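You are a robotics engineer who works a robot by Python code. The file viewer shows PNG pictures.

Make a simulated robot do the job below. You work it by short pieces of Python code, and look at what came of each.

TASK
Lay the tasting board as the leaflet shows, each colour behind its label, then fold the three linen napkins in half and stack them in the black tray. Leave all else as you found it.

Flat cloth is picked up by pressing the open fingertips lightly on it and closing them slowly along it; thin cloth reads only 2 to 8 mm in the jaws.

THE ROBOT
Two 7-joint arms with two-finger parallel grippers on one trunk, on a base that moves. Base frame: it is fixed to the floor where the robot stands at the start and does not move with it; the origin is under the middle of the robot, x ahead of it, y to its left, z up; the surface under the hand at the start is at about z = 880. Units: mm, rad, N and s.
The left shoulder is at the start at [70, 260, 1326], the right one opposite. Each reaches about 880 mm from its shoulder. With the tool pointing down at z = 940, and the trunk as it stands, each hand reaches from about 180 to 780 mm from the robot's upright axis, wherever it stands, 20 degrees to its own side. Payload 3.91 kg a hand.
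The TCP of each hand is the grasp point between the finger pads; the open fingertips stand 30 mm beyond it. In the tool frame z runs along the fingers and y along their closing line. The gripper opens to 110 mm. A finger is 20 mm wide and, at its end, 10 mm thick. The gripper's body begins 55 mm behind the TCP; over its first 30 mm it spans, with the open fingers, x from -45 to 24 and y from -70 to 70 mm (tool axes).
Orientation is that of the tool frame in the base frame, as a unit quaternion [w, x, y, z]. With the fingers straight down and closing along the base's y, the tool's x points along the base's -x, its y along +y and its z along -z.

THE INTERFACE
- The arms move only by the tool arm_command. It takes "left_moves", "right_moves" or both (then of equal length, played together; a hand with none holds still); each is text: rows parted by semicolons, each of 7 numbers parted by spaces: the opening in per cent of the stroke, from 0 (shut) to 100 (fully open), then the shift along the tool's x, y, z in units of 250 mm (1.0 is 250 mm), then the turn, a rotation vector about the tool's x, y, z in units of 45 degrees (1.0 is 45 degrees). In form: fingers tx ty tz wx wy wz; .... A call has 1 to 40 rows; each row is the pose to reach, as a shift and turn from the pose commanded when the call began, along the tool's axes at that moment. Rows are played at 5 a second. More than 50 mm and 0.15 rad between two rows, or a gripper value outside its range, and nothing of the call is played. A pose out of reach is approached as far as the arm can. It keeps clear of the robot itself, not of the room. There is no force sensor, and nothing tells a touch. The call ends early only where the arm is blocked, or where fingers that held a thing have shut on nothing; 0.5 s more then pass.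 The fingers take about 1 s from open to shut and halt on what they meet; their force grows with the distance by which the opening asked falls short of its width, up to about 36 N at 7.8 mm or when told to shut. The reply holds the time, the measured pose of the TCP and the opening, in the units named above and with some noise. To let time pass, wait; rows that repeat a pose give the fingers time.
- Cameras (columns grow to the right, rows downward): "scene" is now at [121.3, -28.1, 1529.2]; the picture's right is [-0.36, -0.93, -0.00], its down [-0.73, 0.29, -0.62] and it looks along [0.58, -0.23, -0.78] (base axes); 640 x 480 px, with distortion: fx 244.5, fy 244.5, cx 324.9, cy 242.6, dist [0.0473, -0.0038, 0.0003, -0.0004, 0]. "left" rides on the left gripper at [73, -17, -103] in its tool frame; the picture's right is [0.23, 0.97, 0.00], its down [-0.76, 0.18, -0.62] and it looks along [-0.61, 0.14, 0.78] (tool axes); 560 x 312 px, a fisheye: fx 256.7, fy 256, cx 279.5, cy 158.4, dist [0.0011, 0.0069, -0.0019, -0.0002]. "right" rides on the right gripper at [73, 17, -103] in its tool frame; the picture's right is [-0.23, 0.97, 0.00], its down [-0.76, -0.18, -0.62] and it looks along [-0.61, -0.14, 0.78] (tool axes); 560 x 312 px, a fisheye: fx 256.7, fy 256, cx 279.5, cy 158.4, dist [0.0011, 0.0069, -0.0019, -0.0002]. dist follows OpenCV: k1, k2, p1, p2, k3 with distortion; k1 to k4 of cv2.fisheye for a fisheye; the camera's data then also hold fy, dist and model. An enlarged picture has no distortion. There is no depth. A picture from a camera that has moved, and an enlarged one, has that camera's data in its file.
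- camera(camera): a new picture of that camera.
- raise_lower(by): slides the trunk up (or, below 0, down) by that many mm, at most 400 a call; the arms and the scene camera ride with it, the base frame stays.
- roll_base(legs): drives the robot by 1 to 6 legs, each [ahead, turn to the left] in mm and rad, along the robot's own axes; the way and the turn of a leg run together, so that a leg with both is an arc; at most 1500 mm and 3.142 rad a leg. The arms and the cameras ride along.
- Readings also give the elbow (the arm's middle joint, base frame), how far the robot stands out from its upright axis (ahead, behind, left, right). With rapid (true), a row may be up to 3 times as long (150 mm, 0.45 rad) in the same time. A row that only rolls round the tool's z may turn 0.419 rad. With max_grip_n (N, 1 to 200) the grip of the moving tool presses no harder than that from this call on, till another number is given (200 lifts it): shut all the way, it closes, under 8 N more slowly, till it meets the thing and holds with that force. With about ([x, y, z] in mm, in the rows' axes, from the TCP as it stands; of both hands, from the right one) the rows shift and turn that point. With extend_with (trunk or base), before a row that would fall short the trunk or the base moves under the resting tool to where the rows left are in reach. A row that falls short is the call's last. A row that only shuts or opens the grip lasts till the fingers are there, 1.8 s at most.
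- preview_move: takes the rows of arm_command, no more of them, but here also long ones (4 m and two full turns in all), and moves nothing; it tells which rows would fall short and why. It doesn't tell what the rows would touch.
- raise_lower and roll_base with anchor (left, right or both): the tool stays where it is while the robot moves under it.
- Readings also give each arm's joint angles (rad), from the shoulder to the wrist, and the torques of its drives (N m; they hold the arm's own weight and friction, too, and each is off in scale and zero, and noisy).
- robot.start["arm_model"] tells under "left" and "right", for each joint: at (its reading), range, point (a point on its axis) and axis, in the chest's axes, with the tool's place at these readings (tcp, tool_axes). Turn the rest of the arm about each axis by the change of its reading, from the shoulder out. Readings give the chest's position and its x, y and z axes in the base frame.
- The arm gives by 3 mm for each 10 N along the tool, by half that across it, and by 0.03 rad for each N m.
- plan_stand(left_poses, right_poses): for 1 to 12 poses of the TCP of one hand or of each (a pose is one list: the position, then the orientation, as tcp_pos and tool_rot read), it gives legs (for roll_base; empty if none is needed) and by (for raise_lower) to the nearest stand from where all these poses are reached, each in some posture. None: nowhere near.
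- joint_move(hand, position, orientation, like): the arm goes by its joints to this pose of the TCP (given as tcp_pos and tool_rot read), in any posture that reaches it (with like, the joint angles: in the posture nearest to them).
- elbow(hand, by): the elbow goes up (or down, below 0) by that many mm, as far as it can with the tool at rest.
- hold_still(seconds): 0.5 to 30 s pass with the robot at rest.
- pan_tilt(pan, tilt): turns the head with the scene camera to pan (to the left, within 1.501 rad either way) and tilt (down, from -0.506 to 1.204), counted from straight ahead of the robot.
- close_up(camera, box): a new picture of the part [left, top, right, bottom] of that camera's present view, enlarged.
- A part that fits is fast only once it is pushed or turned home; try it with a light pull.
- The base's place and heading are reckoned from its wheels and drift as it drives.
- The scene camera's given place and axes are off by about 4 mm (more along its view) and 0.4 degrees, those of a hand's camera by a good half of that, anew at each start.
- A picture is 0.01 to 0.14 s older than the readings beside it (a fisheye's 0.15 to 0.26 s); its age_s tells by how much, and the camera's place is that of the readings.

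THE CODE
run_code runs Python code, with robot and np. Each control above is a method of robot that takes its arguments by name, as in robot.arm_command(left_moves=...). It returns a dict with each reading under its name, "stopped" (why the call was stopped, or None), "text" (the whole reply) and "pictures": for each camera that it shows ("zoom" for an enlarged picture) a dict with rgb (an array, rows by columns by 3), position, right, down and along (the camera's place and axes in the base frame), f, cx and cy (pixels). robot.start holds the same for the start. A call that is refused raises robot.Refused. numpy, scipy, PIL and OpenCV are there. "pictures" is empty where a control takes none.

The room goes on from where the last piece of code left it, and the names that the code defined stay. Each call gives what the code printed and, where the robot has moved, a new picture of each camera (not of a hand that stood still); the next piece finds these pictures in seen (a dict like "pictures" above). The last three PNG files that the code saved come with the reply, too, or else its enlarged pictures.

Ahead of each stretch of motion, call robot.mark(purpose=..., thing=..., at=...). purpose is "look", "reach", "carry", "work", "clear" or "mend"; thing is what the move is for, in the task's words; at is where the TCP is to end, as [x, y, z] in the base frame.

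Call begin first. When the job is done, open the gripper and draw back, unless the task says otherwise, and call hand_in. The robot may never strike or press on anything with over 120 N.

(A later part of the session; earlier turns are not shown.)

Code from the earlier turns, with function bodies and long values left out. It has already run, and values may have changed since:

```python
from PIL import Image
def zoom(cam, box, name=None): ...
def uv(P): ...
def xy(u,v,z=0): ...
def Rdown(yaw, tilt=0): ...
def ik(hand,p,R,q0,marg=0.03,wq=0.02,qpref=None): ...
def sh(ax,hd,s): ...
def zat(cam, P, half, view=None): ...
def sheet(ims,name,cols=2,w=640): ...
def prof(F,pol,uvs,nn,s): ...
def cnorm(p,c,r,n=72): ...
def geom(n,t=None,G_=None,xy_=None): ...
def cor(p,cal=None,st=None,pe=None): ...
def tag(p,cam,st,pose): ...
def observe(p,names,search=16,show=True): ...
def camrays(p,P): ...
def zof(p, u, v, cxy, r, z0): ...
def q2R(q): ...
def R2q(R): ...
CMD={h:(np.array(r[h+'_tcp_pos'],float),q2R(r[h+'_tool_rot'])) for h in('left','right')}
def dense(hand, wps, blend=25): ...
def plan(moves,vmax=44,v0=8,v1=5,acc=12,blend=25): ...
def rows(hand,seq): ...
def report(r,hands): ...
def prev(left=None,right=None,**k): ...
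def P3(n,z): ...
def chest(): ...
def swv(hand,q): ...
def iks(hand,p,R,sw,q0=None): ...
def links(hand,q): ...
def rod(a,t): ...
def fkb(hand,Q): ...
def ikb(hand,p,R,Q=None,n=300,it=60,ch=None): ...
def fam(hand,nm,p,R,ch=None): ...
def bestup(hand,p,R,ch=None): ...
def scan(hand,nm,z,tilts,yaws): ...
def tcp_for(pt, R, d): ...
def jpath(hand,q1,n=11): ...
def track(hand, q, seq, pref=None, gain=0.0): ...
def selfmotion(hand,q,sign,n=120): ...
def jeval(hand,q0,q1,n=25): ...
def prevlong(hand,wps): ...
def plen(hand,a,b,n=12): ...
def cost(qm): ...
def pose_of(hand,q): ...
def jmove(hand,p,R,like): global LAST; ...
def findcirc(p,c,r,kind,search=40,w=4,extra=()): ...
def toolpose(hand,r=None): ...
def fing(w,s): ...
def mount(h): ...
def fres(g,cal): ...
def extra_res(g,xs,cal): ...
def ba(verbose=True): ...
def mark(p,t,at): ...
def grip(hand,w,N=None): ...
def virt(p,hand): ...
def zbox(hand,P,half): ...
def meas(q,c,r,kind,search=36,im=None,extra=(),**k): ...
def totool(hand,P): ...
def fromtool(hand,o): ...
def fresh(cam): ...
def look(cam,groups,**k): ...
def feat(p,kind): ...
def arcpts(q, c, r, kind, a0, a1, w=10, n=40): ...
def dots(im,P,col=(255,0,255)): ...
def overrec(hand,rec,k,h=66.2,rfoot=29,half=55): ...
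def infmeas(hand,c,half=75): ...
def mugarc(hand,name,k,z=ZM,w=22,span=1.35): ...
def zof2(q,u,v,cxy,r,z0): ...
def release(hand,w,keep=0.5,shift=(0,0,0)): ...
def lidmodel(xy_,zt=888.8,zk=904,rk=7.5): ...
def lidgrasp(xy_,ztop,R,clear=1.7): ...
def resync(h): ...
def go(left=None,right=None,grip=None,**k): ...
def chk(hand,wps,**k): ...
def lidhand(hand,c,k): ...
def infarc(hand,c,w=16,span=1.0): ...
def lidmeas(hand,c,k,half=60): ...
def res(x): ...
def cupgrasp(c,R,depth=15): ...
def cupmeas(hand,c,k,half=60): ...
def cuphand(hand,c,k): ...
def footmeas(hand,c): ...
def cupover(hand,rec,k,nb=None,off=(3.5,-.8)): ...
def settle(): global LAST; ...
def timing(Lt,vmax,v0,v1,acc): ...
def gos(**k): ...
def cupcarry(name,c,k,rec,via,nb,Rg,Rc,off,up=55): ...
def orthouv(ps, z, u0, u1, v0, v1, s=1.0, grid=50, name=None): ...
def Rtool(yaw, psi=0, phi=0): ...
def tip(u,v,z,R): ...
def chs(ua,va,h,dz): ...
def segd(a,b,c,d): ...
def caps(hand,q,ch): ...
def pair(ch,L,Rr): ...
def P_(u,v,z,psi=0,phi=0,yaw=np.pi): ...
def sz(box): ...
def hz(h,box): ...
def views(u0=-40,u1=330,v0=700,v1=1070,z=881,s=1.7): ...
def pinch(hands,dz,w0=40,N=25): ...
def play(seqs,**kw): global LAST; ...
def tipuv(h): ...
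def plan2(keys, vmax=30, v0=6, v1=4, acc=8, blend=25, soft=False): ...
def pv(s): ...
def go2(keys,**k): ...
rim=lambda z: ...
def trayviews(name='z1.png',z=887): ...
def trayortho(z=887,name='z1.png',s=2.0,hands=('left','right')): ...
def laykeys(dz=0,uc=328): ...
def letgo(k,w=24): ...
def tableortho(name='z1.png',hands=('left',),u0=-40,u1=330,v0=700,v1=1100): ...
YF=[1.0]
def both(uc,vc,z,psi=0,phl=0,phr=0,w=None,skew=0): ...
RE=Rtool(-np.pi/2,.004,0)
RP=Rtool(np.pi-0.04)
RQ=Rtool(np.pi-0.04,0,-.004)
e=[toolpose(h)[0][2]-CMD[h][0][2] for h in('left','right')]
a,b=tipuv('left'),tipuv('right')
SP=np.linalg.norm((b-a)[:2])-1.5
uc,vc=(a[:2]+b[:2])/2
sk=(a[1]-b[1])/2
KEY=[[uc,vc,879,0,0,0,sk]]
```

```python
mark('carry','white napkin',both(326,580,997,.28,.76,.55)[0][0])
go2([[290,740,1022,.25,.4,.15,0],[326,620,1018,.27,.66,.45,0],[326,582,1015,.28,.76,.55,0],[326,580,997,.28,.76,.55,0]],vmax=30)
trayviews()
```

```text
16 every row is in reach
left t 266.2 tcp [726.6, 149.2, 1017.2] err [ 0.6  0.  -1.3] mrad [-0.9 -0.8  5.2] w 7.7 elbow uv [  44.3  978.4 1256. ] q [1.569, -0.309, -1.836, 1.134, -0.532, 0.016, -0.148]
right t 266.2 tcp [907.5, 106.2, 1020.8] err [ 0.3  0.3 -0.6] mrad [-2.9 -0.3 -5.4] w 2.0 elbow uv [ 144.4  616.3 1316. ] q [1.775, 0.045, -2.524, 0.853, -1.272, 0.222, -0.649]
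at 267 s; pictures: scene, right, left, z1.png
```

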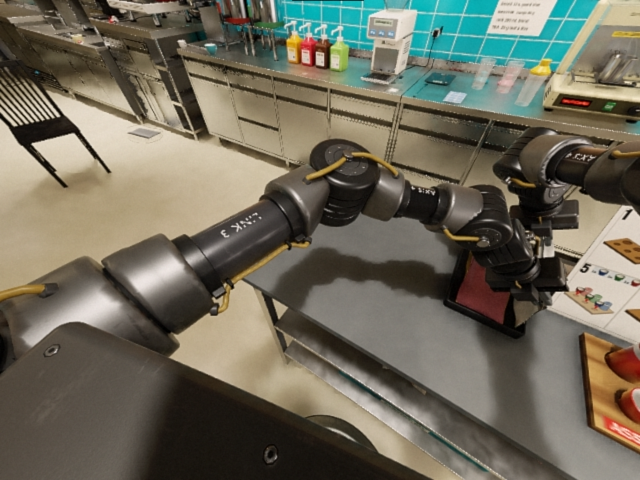

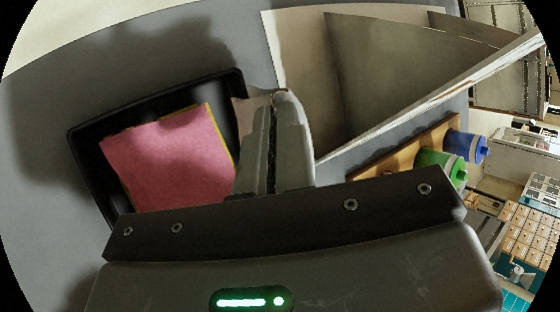

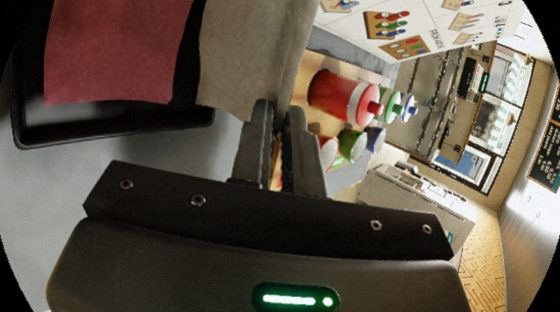

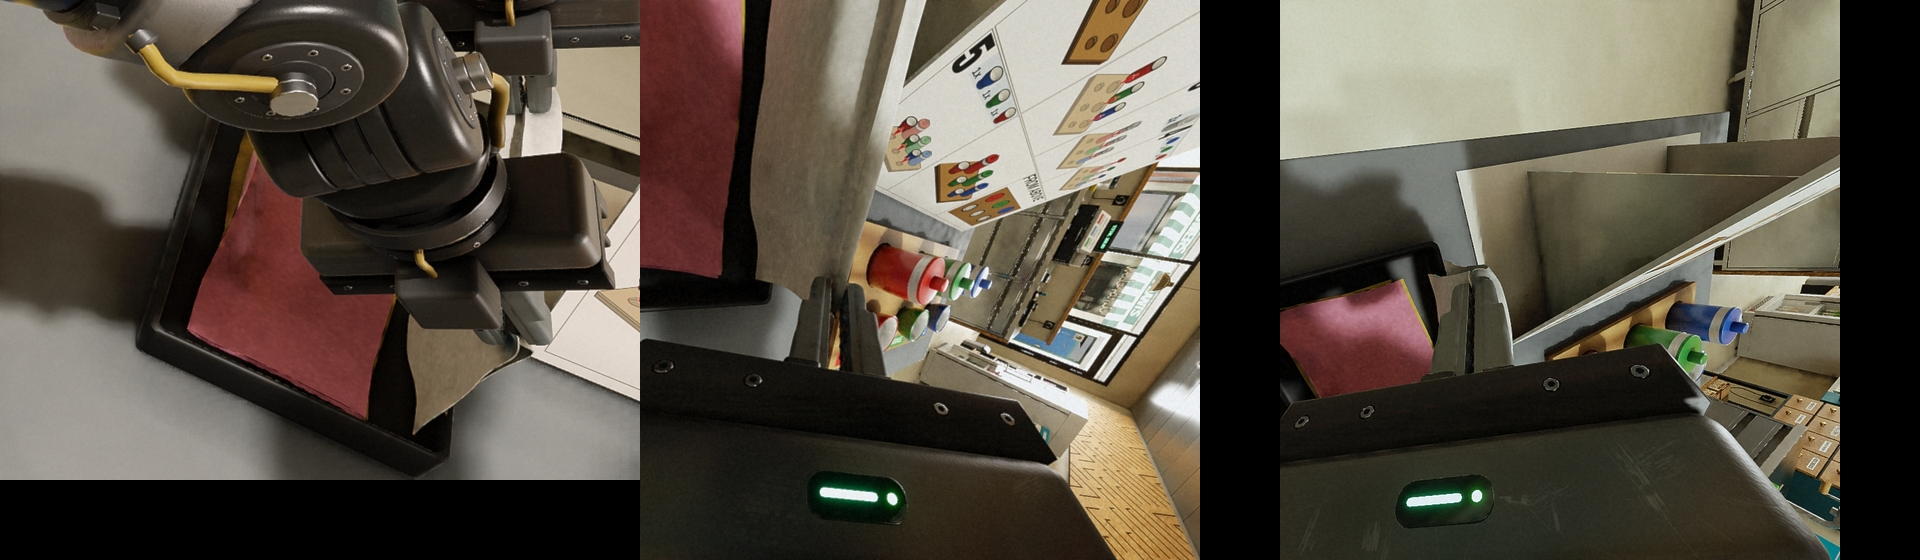

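```python
trayortho(z=904,name='z1.png')
for v,ph,pr in((570,.8,.58),(562,.84,.6),(555,.88,.62)):
    l,r=both(326,v,1000,.28,ph,pr); print(v,bestup('left',l[0],l[1])[1],bestup('right',r[0],r[1])[1])
```

```text
570 0.10085486020000917 0.12096618689987171
562 0.09898705404965846 0.11712763512404956
555 0.09882999159674477 0.11282212696399485
at 267 s; pictures: t.png, z1.png
```

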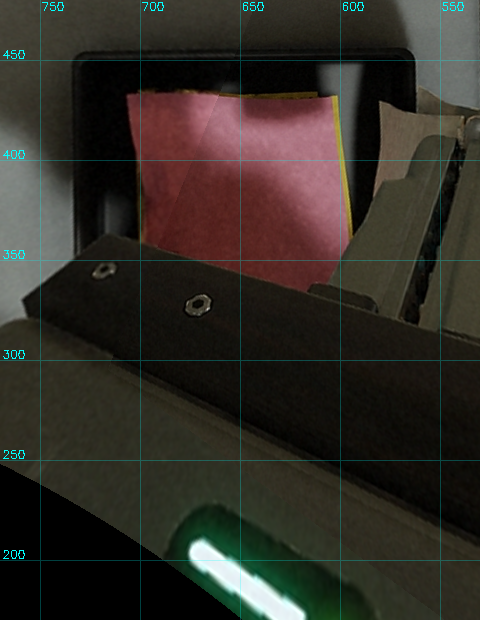

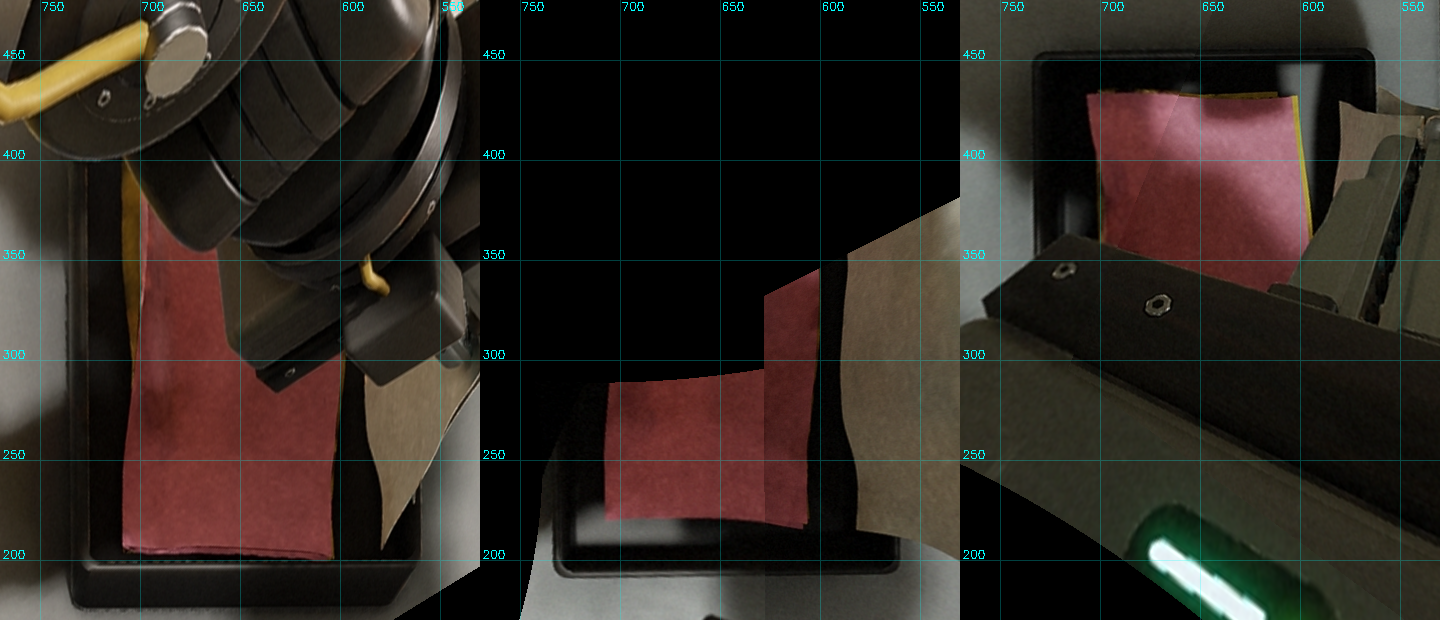

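```python
ks=[[326,580,982,.28,.76,.55,0],[326,608,977,.28,.7,.5,0],[326,624,967,.275,.65,.45,0]]
mark('work','white napkin',both(*ks[-1][:6])[0][0])
go2(ks,vmax=11,v0=5,v1=3,acc=4,blend=6)
trayviews('z2.png'); trayortho(z=888,name='z1.png')
```

```text
7 every row is in reach
left t 269.1 tcp [735.0, 189.5, 989.7] err [ 0.2 -0.4 -0.8] mrad [-0.   3.1  1.5] w 7.7 elbow uv [  46.6  996.3 1257. ] q [1.574, -0.262, -1.88, 1.183, -0.592, 0.012, -0.169]
right t 269.1 tcp [916.3, 146.5, 992.4] err [ 0.3 -0.  -0.4] mrad [-2.5 -3.  -3.4] w 2.0 elbow uv [ 143.3  631.4 1290. ] q [1.696, 0.012, -2.419, 0.737, -1.267, 0.209, -0.668]
at 269 s; pictures: scene, right, left, z2.png, t.png, z1.png
```

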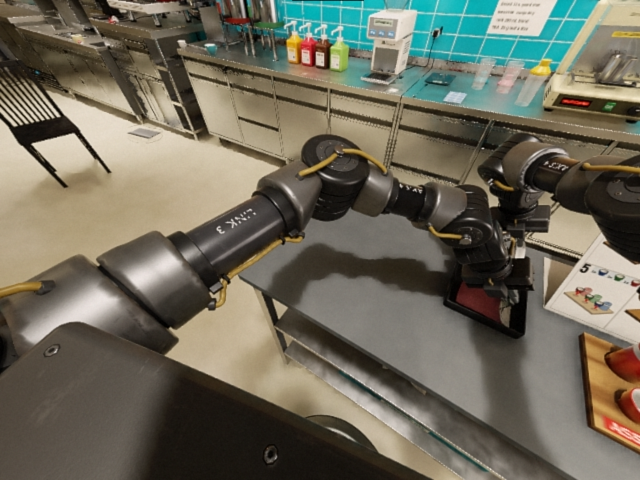

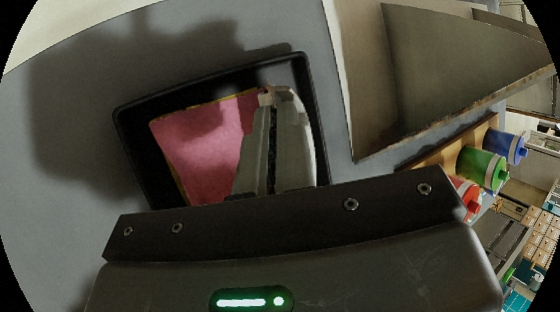

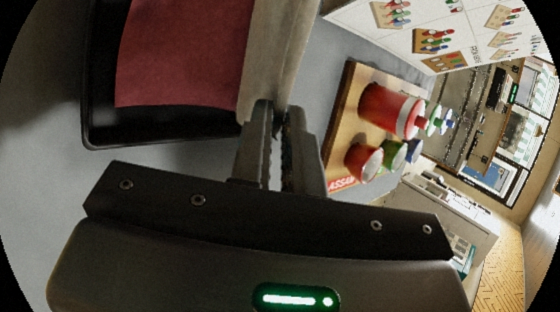

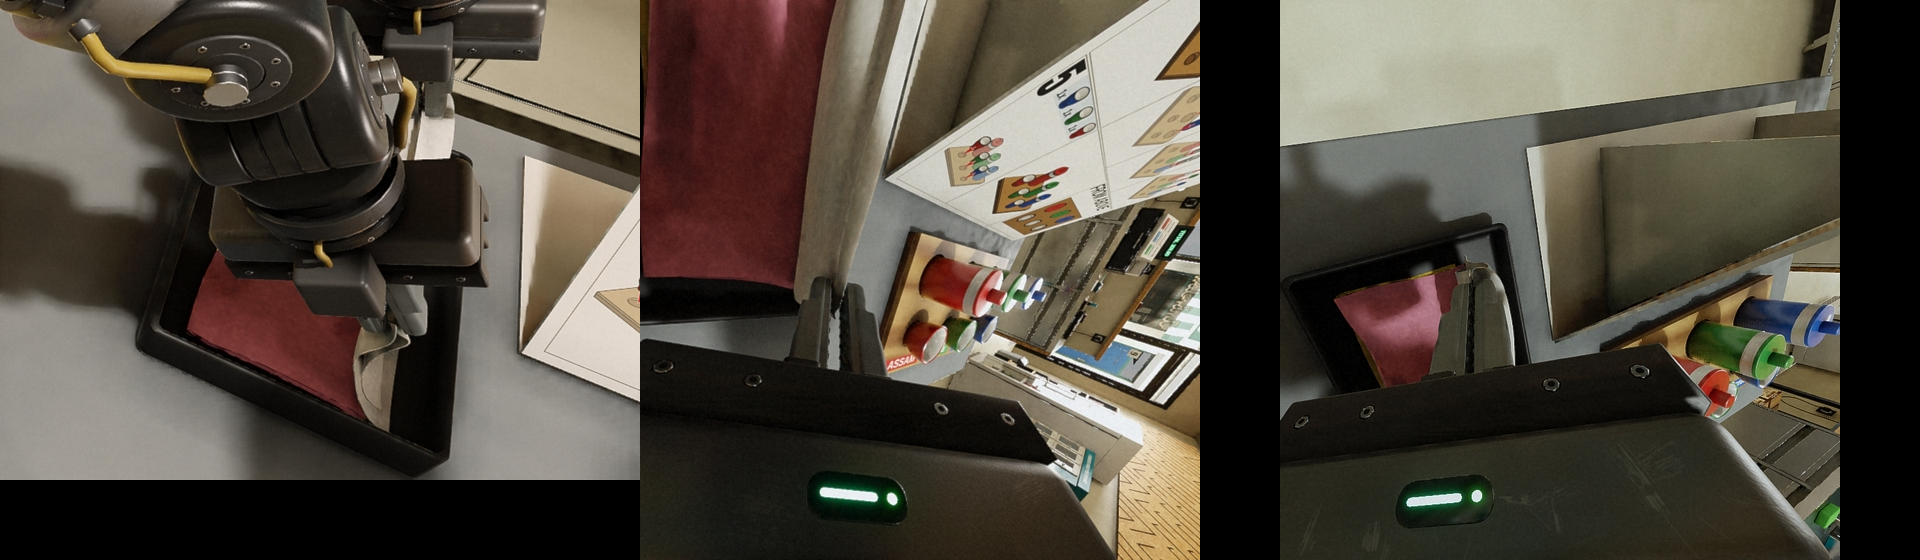

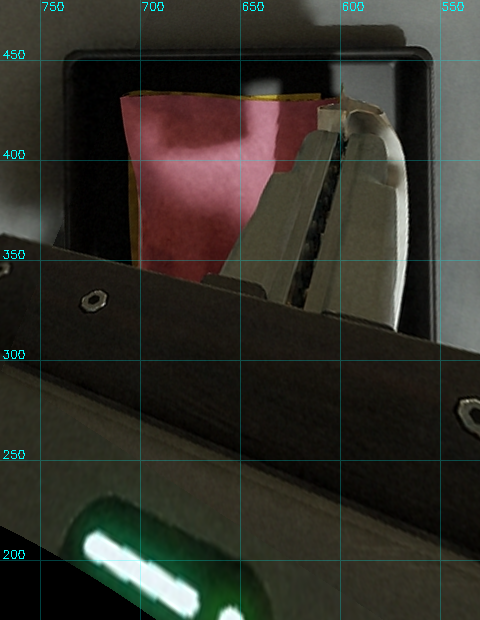

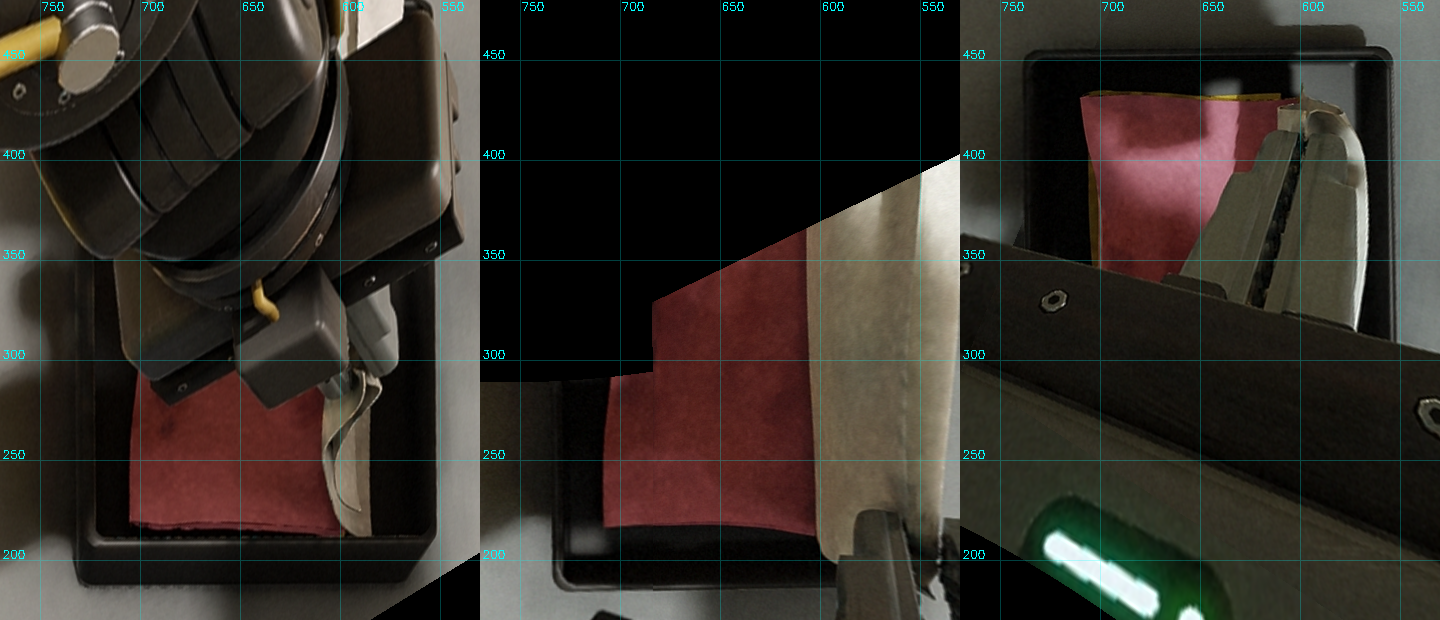

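```python
sheet([zoom('right',[240,70,320,130])['rgb'],zoom('left',[200,0,330,130])['rgb'],zat('scene',xy(230,600,910),22)['rgb']],'z1.png',cols=3)
```

```text
at 269 s; pictures: z1.png
```

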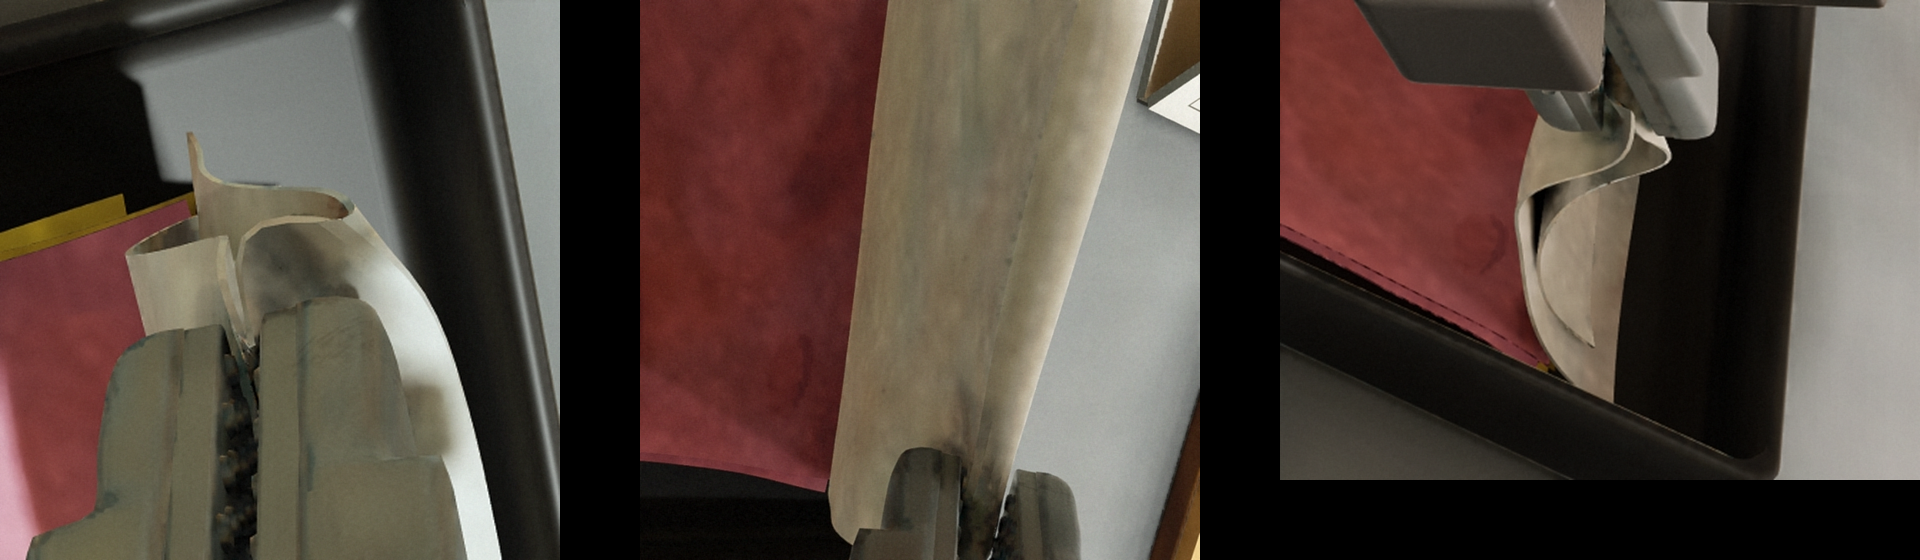

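```python
ks=[[326,645,956,.27,.6,.4,0],[326,668,933,.26,.48,.28,0],[326,686,913,.25,.38,.18,0],[326,696,904,.25,.34,.14,0]]
mark('work','white napkin',both(*ks[-1][:6])[0][0])
go2(ks,vmax=13,v0=5,v1=3,acc=4,blend=12,soft=True)
sheet([zoom('right',[240,50,430,150])['rgb'],zoom('left',[260,70,400,170])['rgb'],zat('scene',xy(230,645,895),28,view=fresh('scene'))['rgb']],'z2.png',cols=3)
trayortho(z=893)
```

```text
12 every row is in reach
left t 271.9 tcp [749.2, 252.6, 931.0] err [ 0.4  0.  -0.9] mrad [ 3.1 -4.7  1. ] w 7.8 elbow uv [  43.3  978.2 1260. ] q [1.599, -0.316, -2.033, 1.121, -0.761, 0.059, -0.197]
right t 271.9 tcp [929.9, 208.1, 932.2] err [ 0.1 -0.4 -0.4] mrad [-1.8 -1.2 -3.3] w 2.0 elbow uv [ 146.1  622.8 1250. ] q [1.581, 0.047, -2.213, 0.653, -1.112, 0.216, -0.656]
at 272 s; pictures: scene, right, left, z2.png, t.png, z1.png
```

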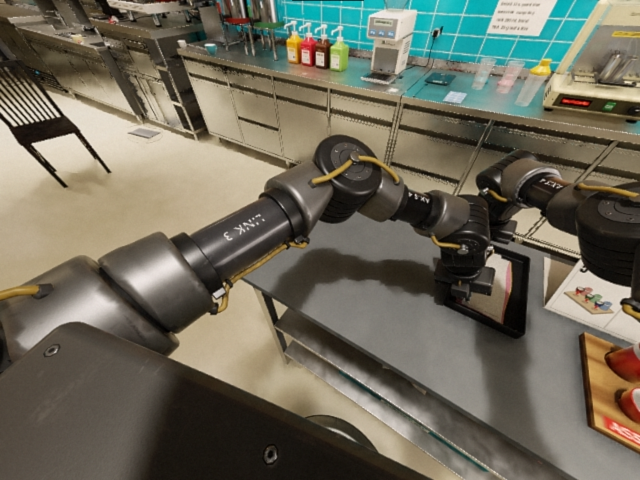

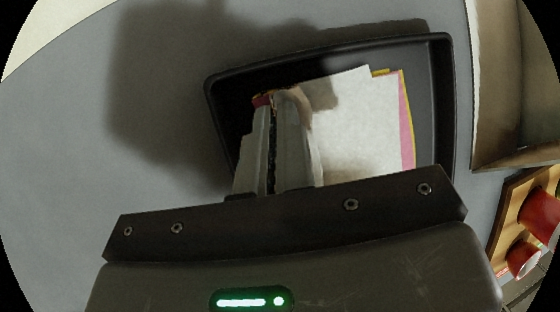

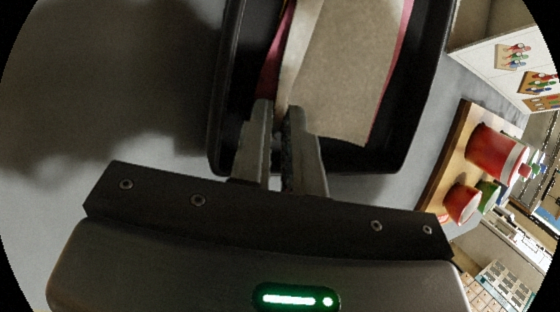

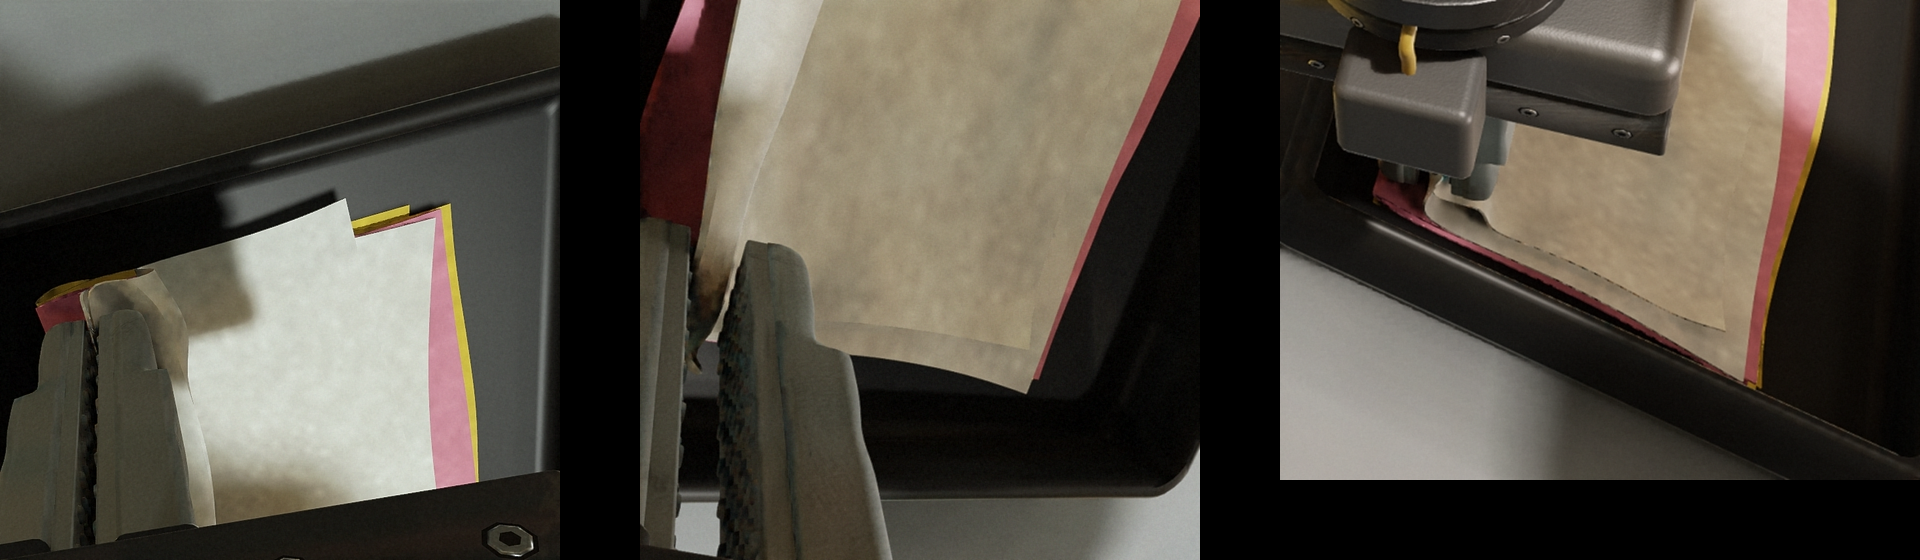

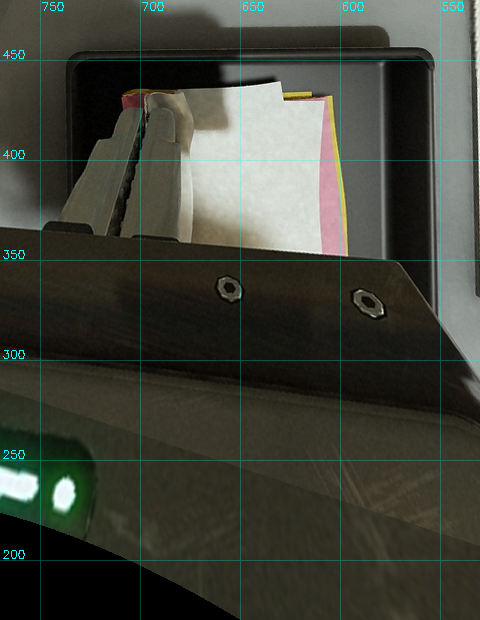

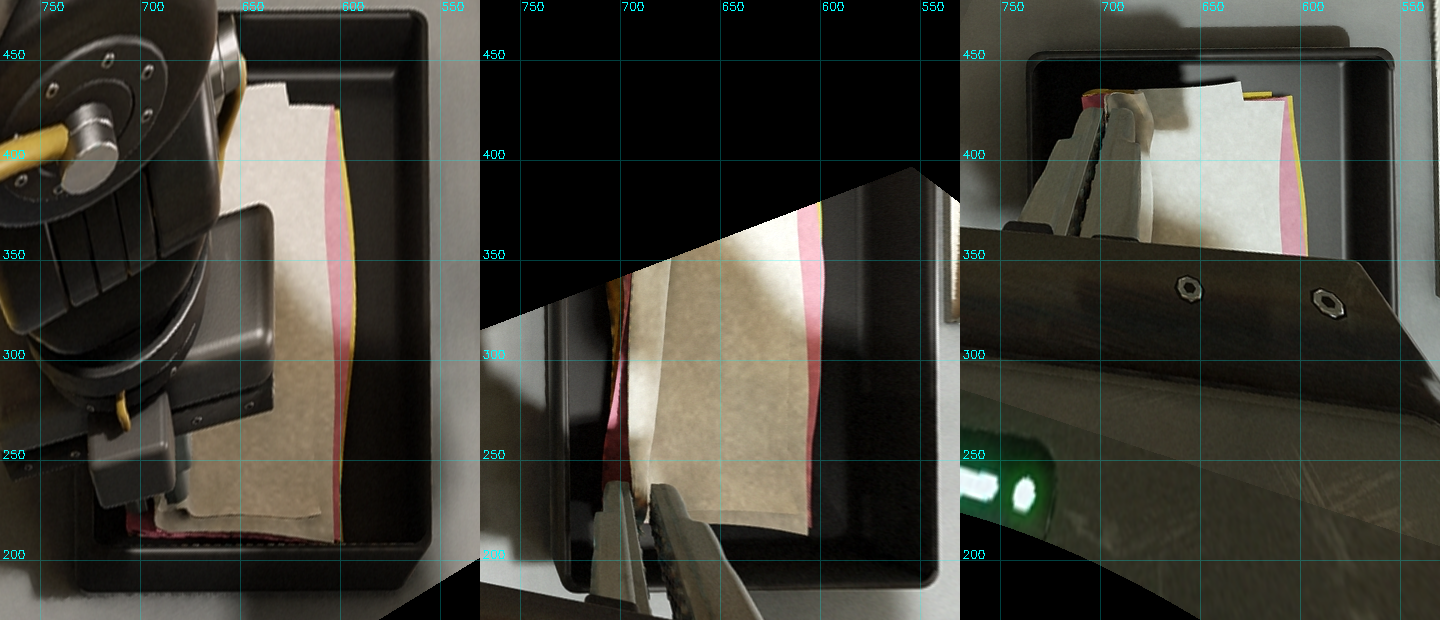

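```python
ks=[[326,680,928,.26,.45,.25,0],[326,635,975,.27,.62,.42,0],[326,600,1012,.28,.72,.52,0],[326,556,1014,.28,.87,.62,0],[326,556,995,.28,.87,.62,0]]
mark('mend','white napkin',both(*ks[-1][:6])[0][0])
go2(ks,vmax=20,v0=5,v1=3,acc=5,blend=12)
trayviews('z2.png'); trayortho(z=904,name='z1.png')
```

```text
14 every row is in reach
left t 275.2 tcp [721.7, 127.6, 1013.0] err [ 0.2 -0.2 -1.2] mrad [ 0.  -2.9  1.5] w 7.7 elbow uv [  41.7  975.8 1231. ] q [1.491, -0.318, -1.819, 1.096, -0.433, 0.009, -0.197]
right t 275.2 tcp [902.3, 84.0, 1017.7] err [-0.3 -0.1 -0.6] mrad [ 0.1 -0.1  1.9] w 2.0 elbow uv [ 148.5  601.8 1302. ] q [1.724, 0.091, -2.402, 0.81, -1.37, 0.063, -0.745]
at 276 s; pictures: scene, right, left, z2.png, t.png, z1.png
```

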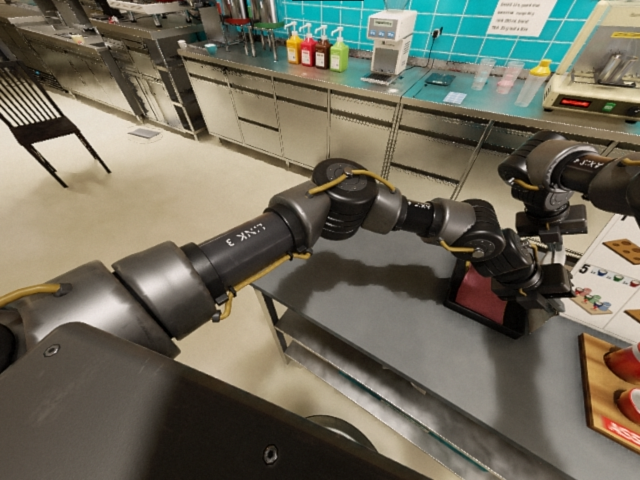

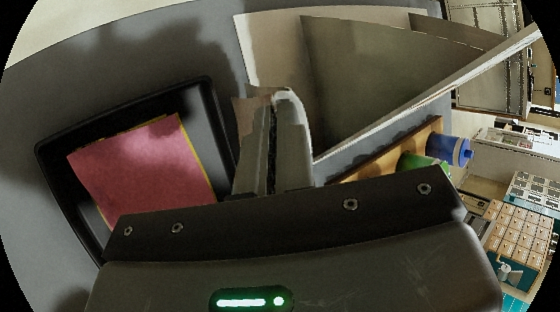

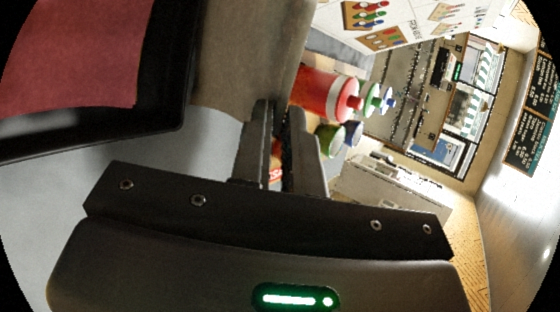

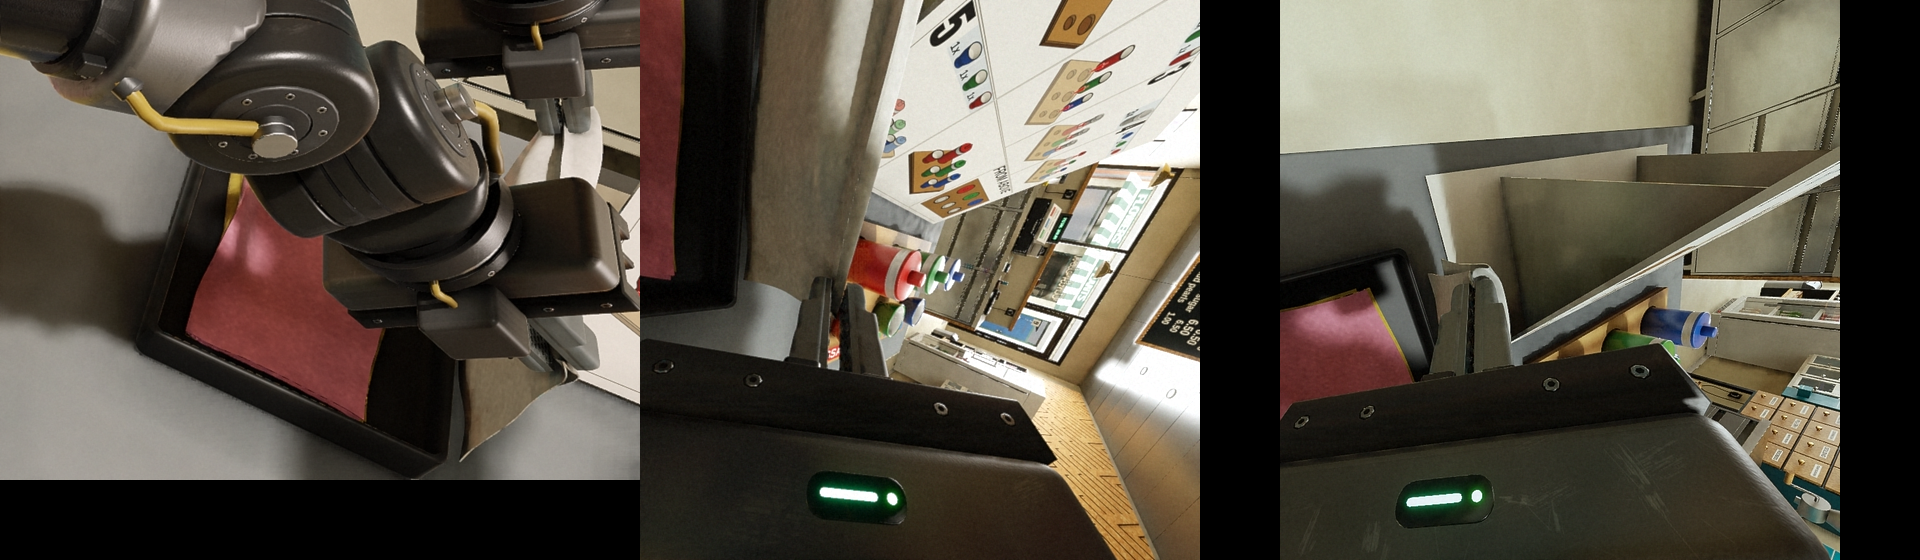

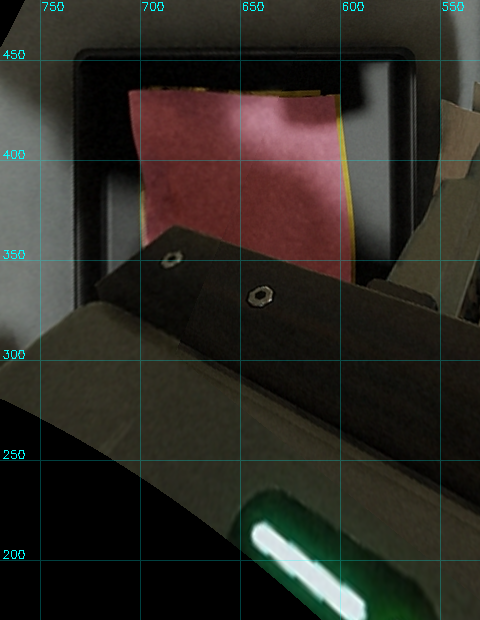

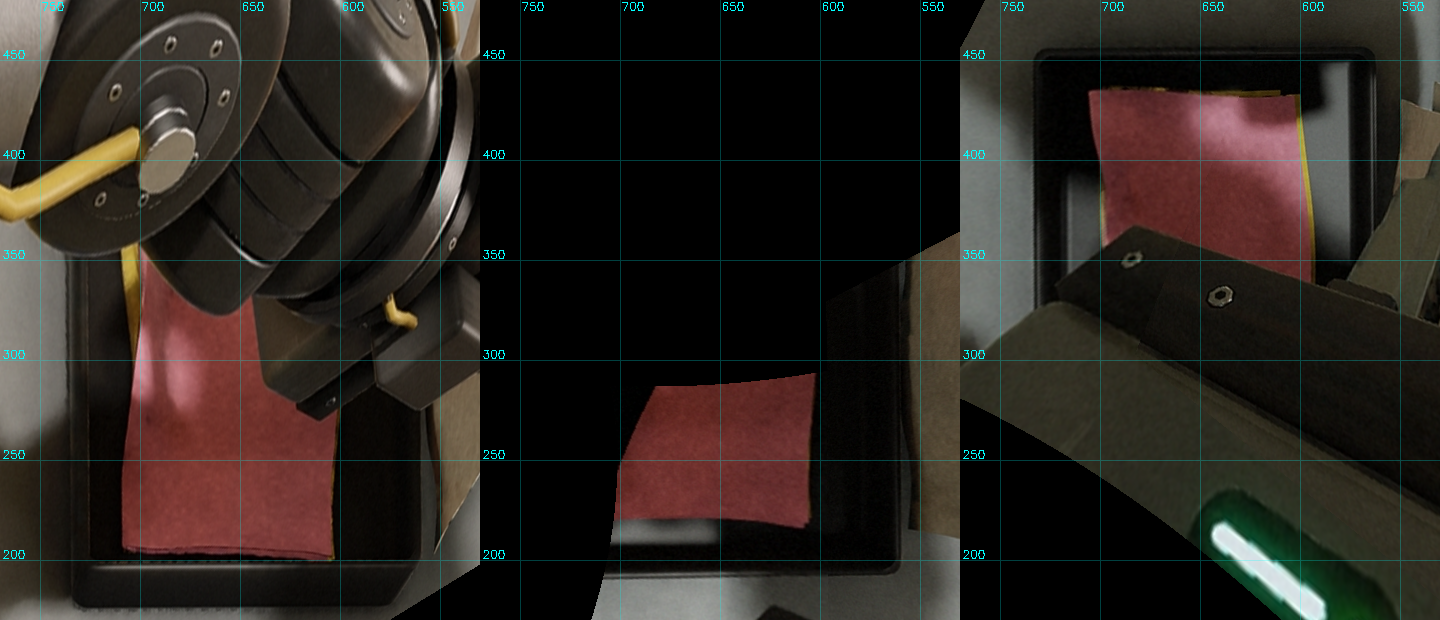

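```python
ks=[[326,582,988,.28,.76,.53,0],[326,612,975,.28,.69,.46,0],[326,642,953,.27,.59,.36,0],[326,666,931,.26,.48,.26,0],[326,685,912,.25,.38,.17,0],[326,696,904,.25,.34,.14,0]]
mark('work','white napkin',both(*ks[-1][:6])[0][0])
go2(ks,vmax=13,v0=5,v1=3,acc=4,blend=12,soft=True)
sheet([zoom('right',[240,50,430,150])['rgb'],zoom('left',[260,70,400,170])['rgb'],zat('scene',xy(230,645,895),28,view=fresh('scene'))['rgb']],'z2.png',cols=3)
trayortho(z=893)
```

```text
18 every row is in reach
left t 279.6 tcp [749.2, 252.7, 931.2] err [ 0.4  0.1 -0.7] mrad [-5.1 -2.   1.6] w 7.8 elbow uv [  43.8  980.4 1260. ] q [1.597, -0.312, -2.032, 1.126, -0.756, 0.056, -0.195]
right t 279.6 tcp [930.3, 209.0, 931.9] err [ 0.5  0.5 -0.7] mrad [-7.8  1.5 -2.2] w 2.0 elbow uv [ 145.5  625.7 1247. ] q [1.573, 0.04, -2.196, 0.628, -1.126, 0.208, -0.679]
at 280 s; pictures: scene, right, left, z2.png, t.png, z1.png
```

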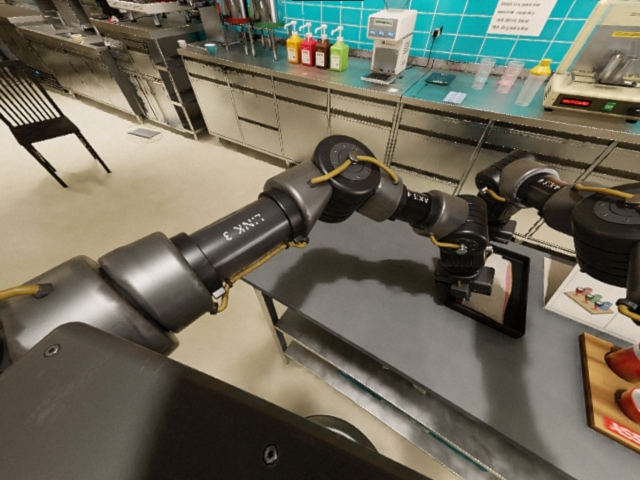

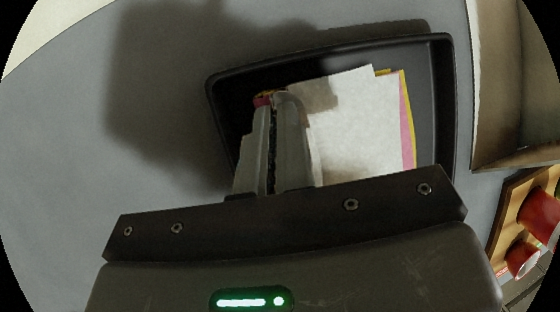

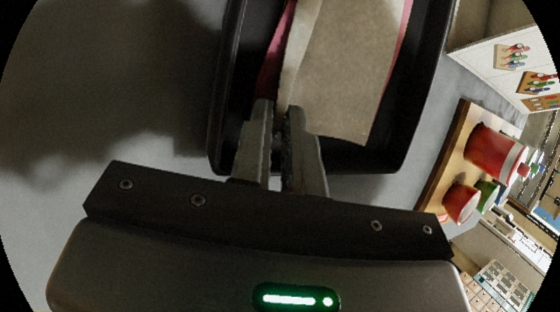

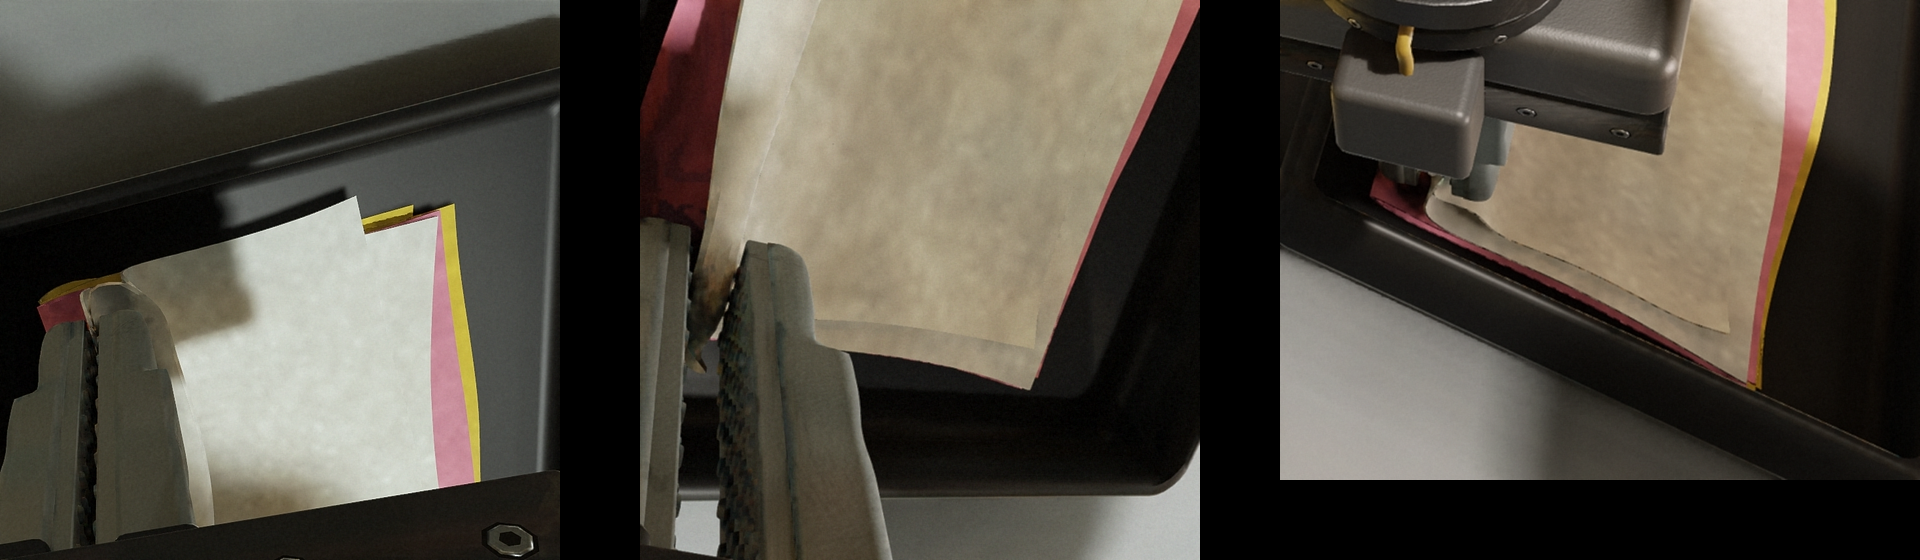

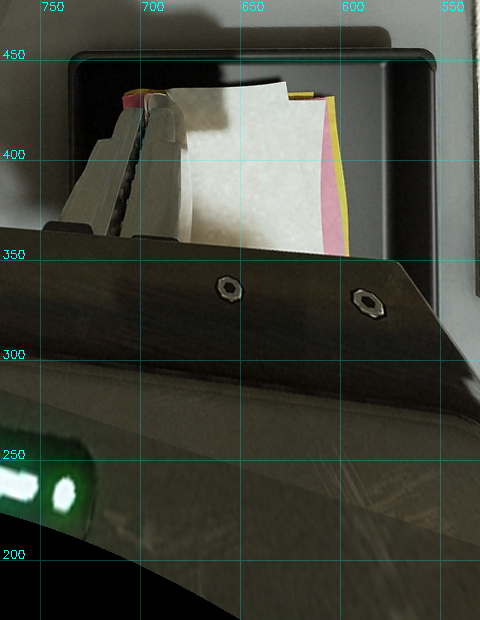

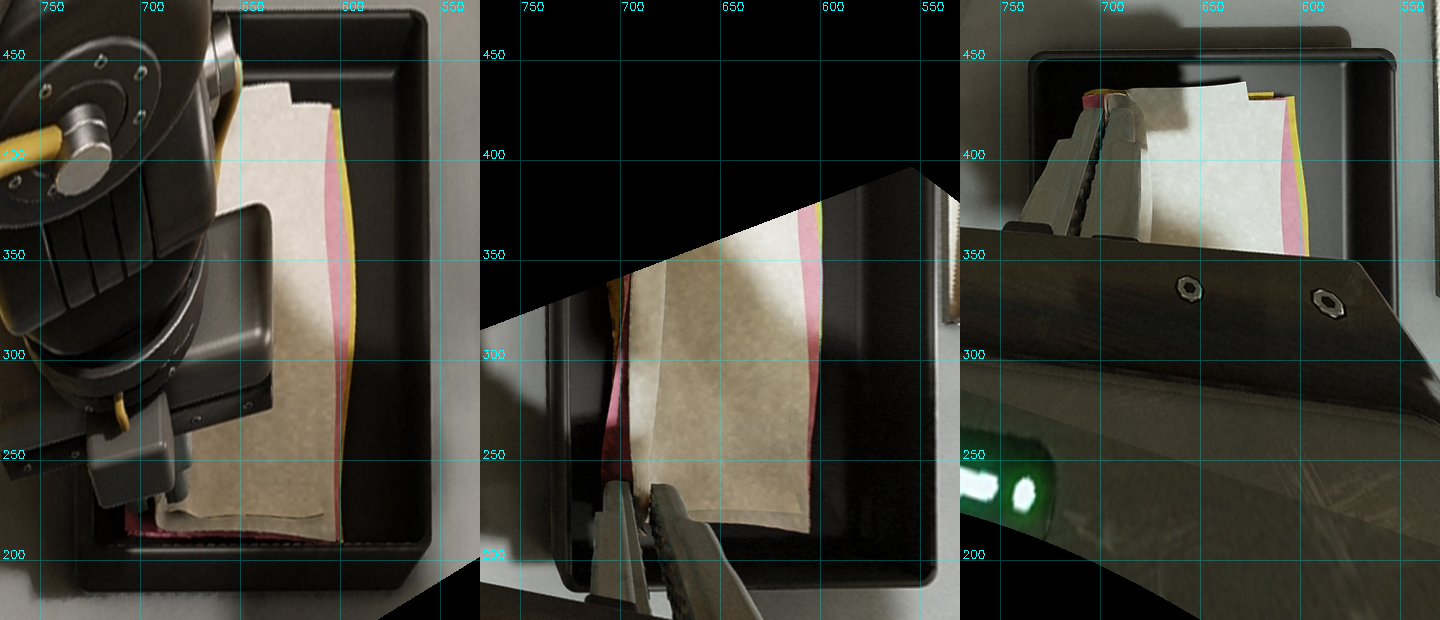

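```python
mark('clear','white napkin',both(321,721,974,.2,.29,.09)[0][0])
k2,k3=letgo(KEY[0])
k2=[k2[0],k2[1]+4,k2[2]-2]+k2[3:]
l3=(tip(205,790,985,Rtool(np.pi,.15,.15)),Rtool(np.pi,.15,.15),50)
go(left=[both(*k2,w=24)[0],both(*k3,w=30)[0],l3],right=[both(*k2,w=24)[1],both(*k3,w=30)[1],(tip(400,730,1000,Rtool(np.pi,.2,.09)),Rtool(np.pi,.2,.09),50)],vmax=24,v0=5,acc=6,blend=10)
fresh('scene'); sheet([zat('scene',xy(326,650,893),48)['rgb'],zoom('right',[270,20,430,180])['rgb']],'z2.png',cols=2)
trayortho(z=894,hands=('right',))
```

```text
left t 280.4 tcp [749.2, 252.2, 931.1] err [ 0.4 -0.4 -0.8] mrad [3.4 1.5 1.8] w 23.8 elbow uv [  43.5  977.2 1260. ] q [1.597, -0.321, -2.033, 1.114, -0.764, 0.066, -0.195]
right t 280.4 tcp [930.6, 208.8, 931.8] err [ 0.8  0.3 -0.8] mrad [ 2.6  4.7 -1.2] w 23.9 elbow uv [ 145.7  624.7 1247. ] q [1.571, 0.042, -2.196, 0.621, -1.122, 0.218, -0.686]
left t 282.7 tcp [742.7, 344.5, 1013.7] err [-0.1 -0.1 -0.4] mrad [ 2.5  0.7 -1.9] w 50.8 elbow uv [  40.4 1025.6 1348. ] q [1.831, -0.183, -1.988, 1.363, -0.983, 0.225, -0.152]
right t 282.7 tcp [920.5, 243.7, 1028.9] err [ 1.2 -0.4 -0.2] mrad [-3.9  3.4 -0.4] w 49.8 elbow uv [ 141.8  629.  1312. ] q [1.735, 0.033, -2.101, 0.696, -1.292, 0.291, -0.677]
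at 283 s; pictures: scene, right, left, z2.png, t.png, z1.png
```

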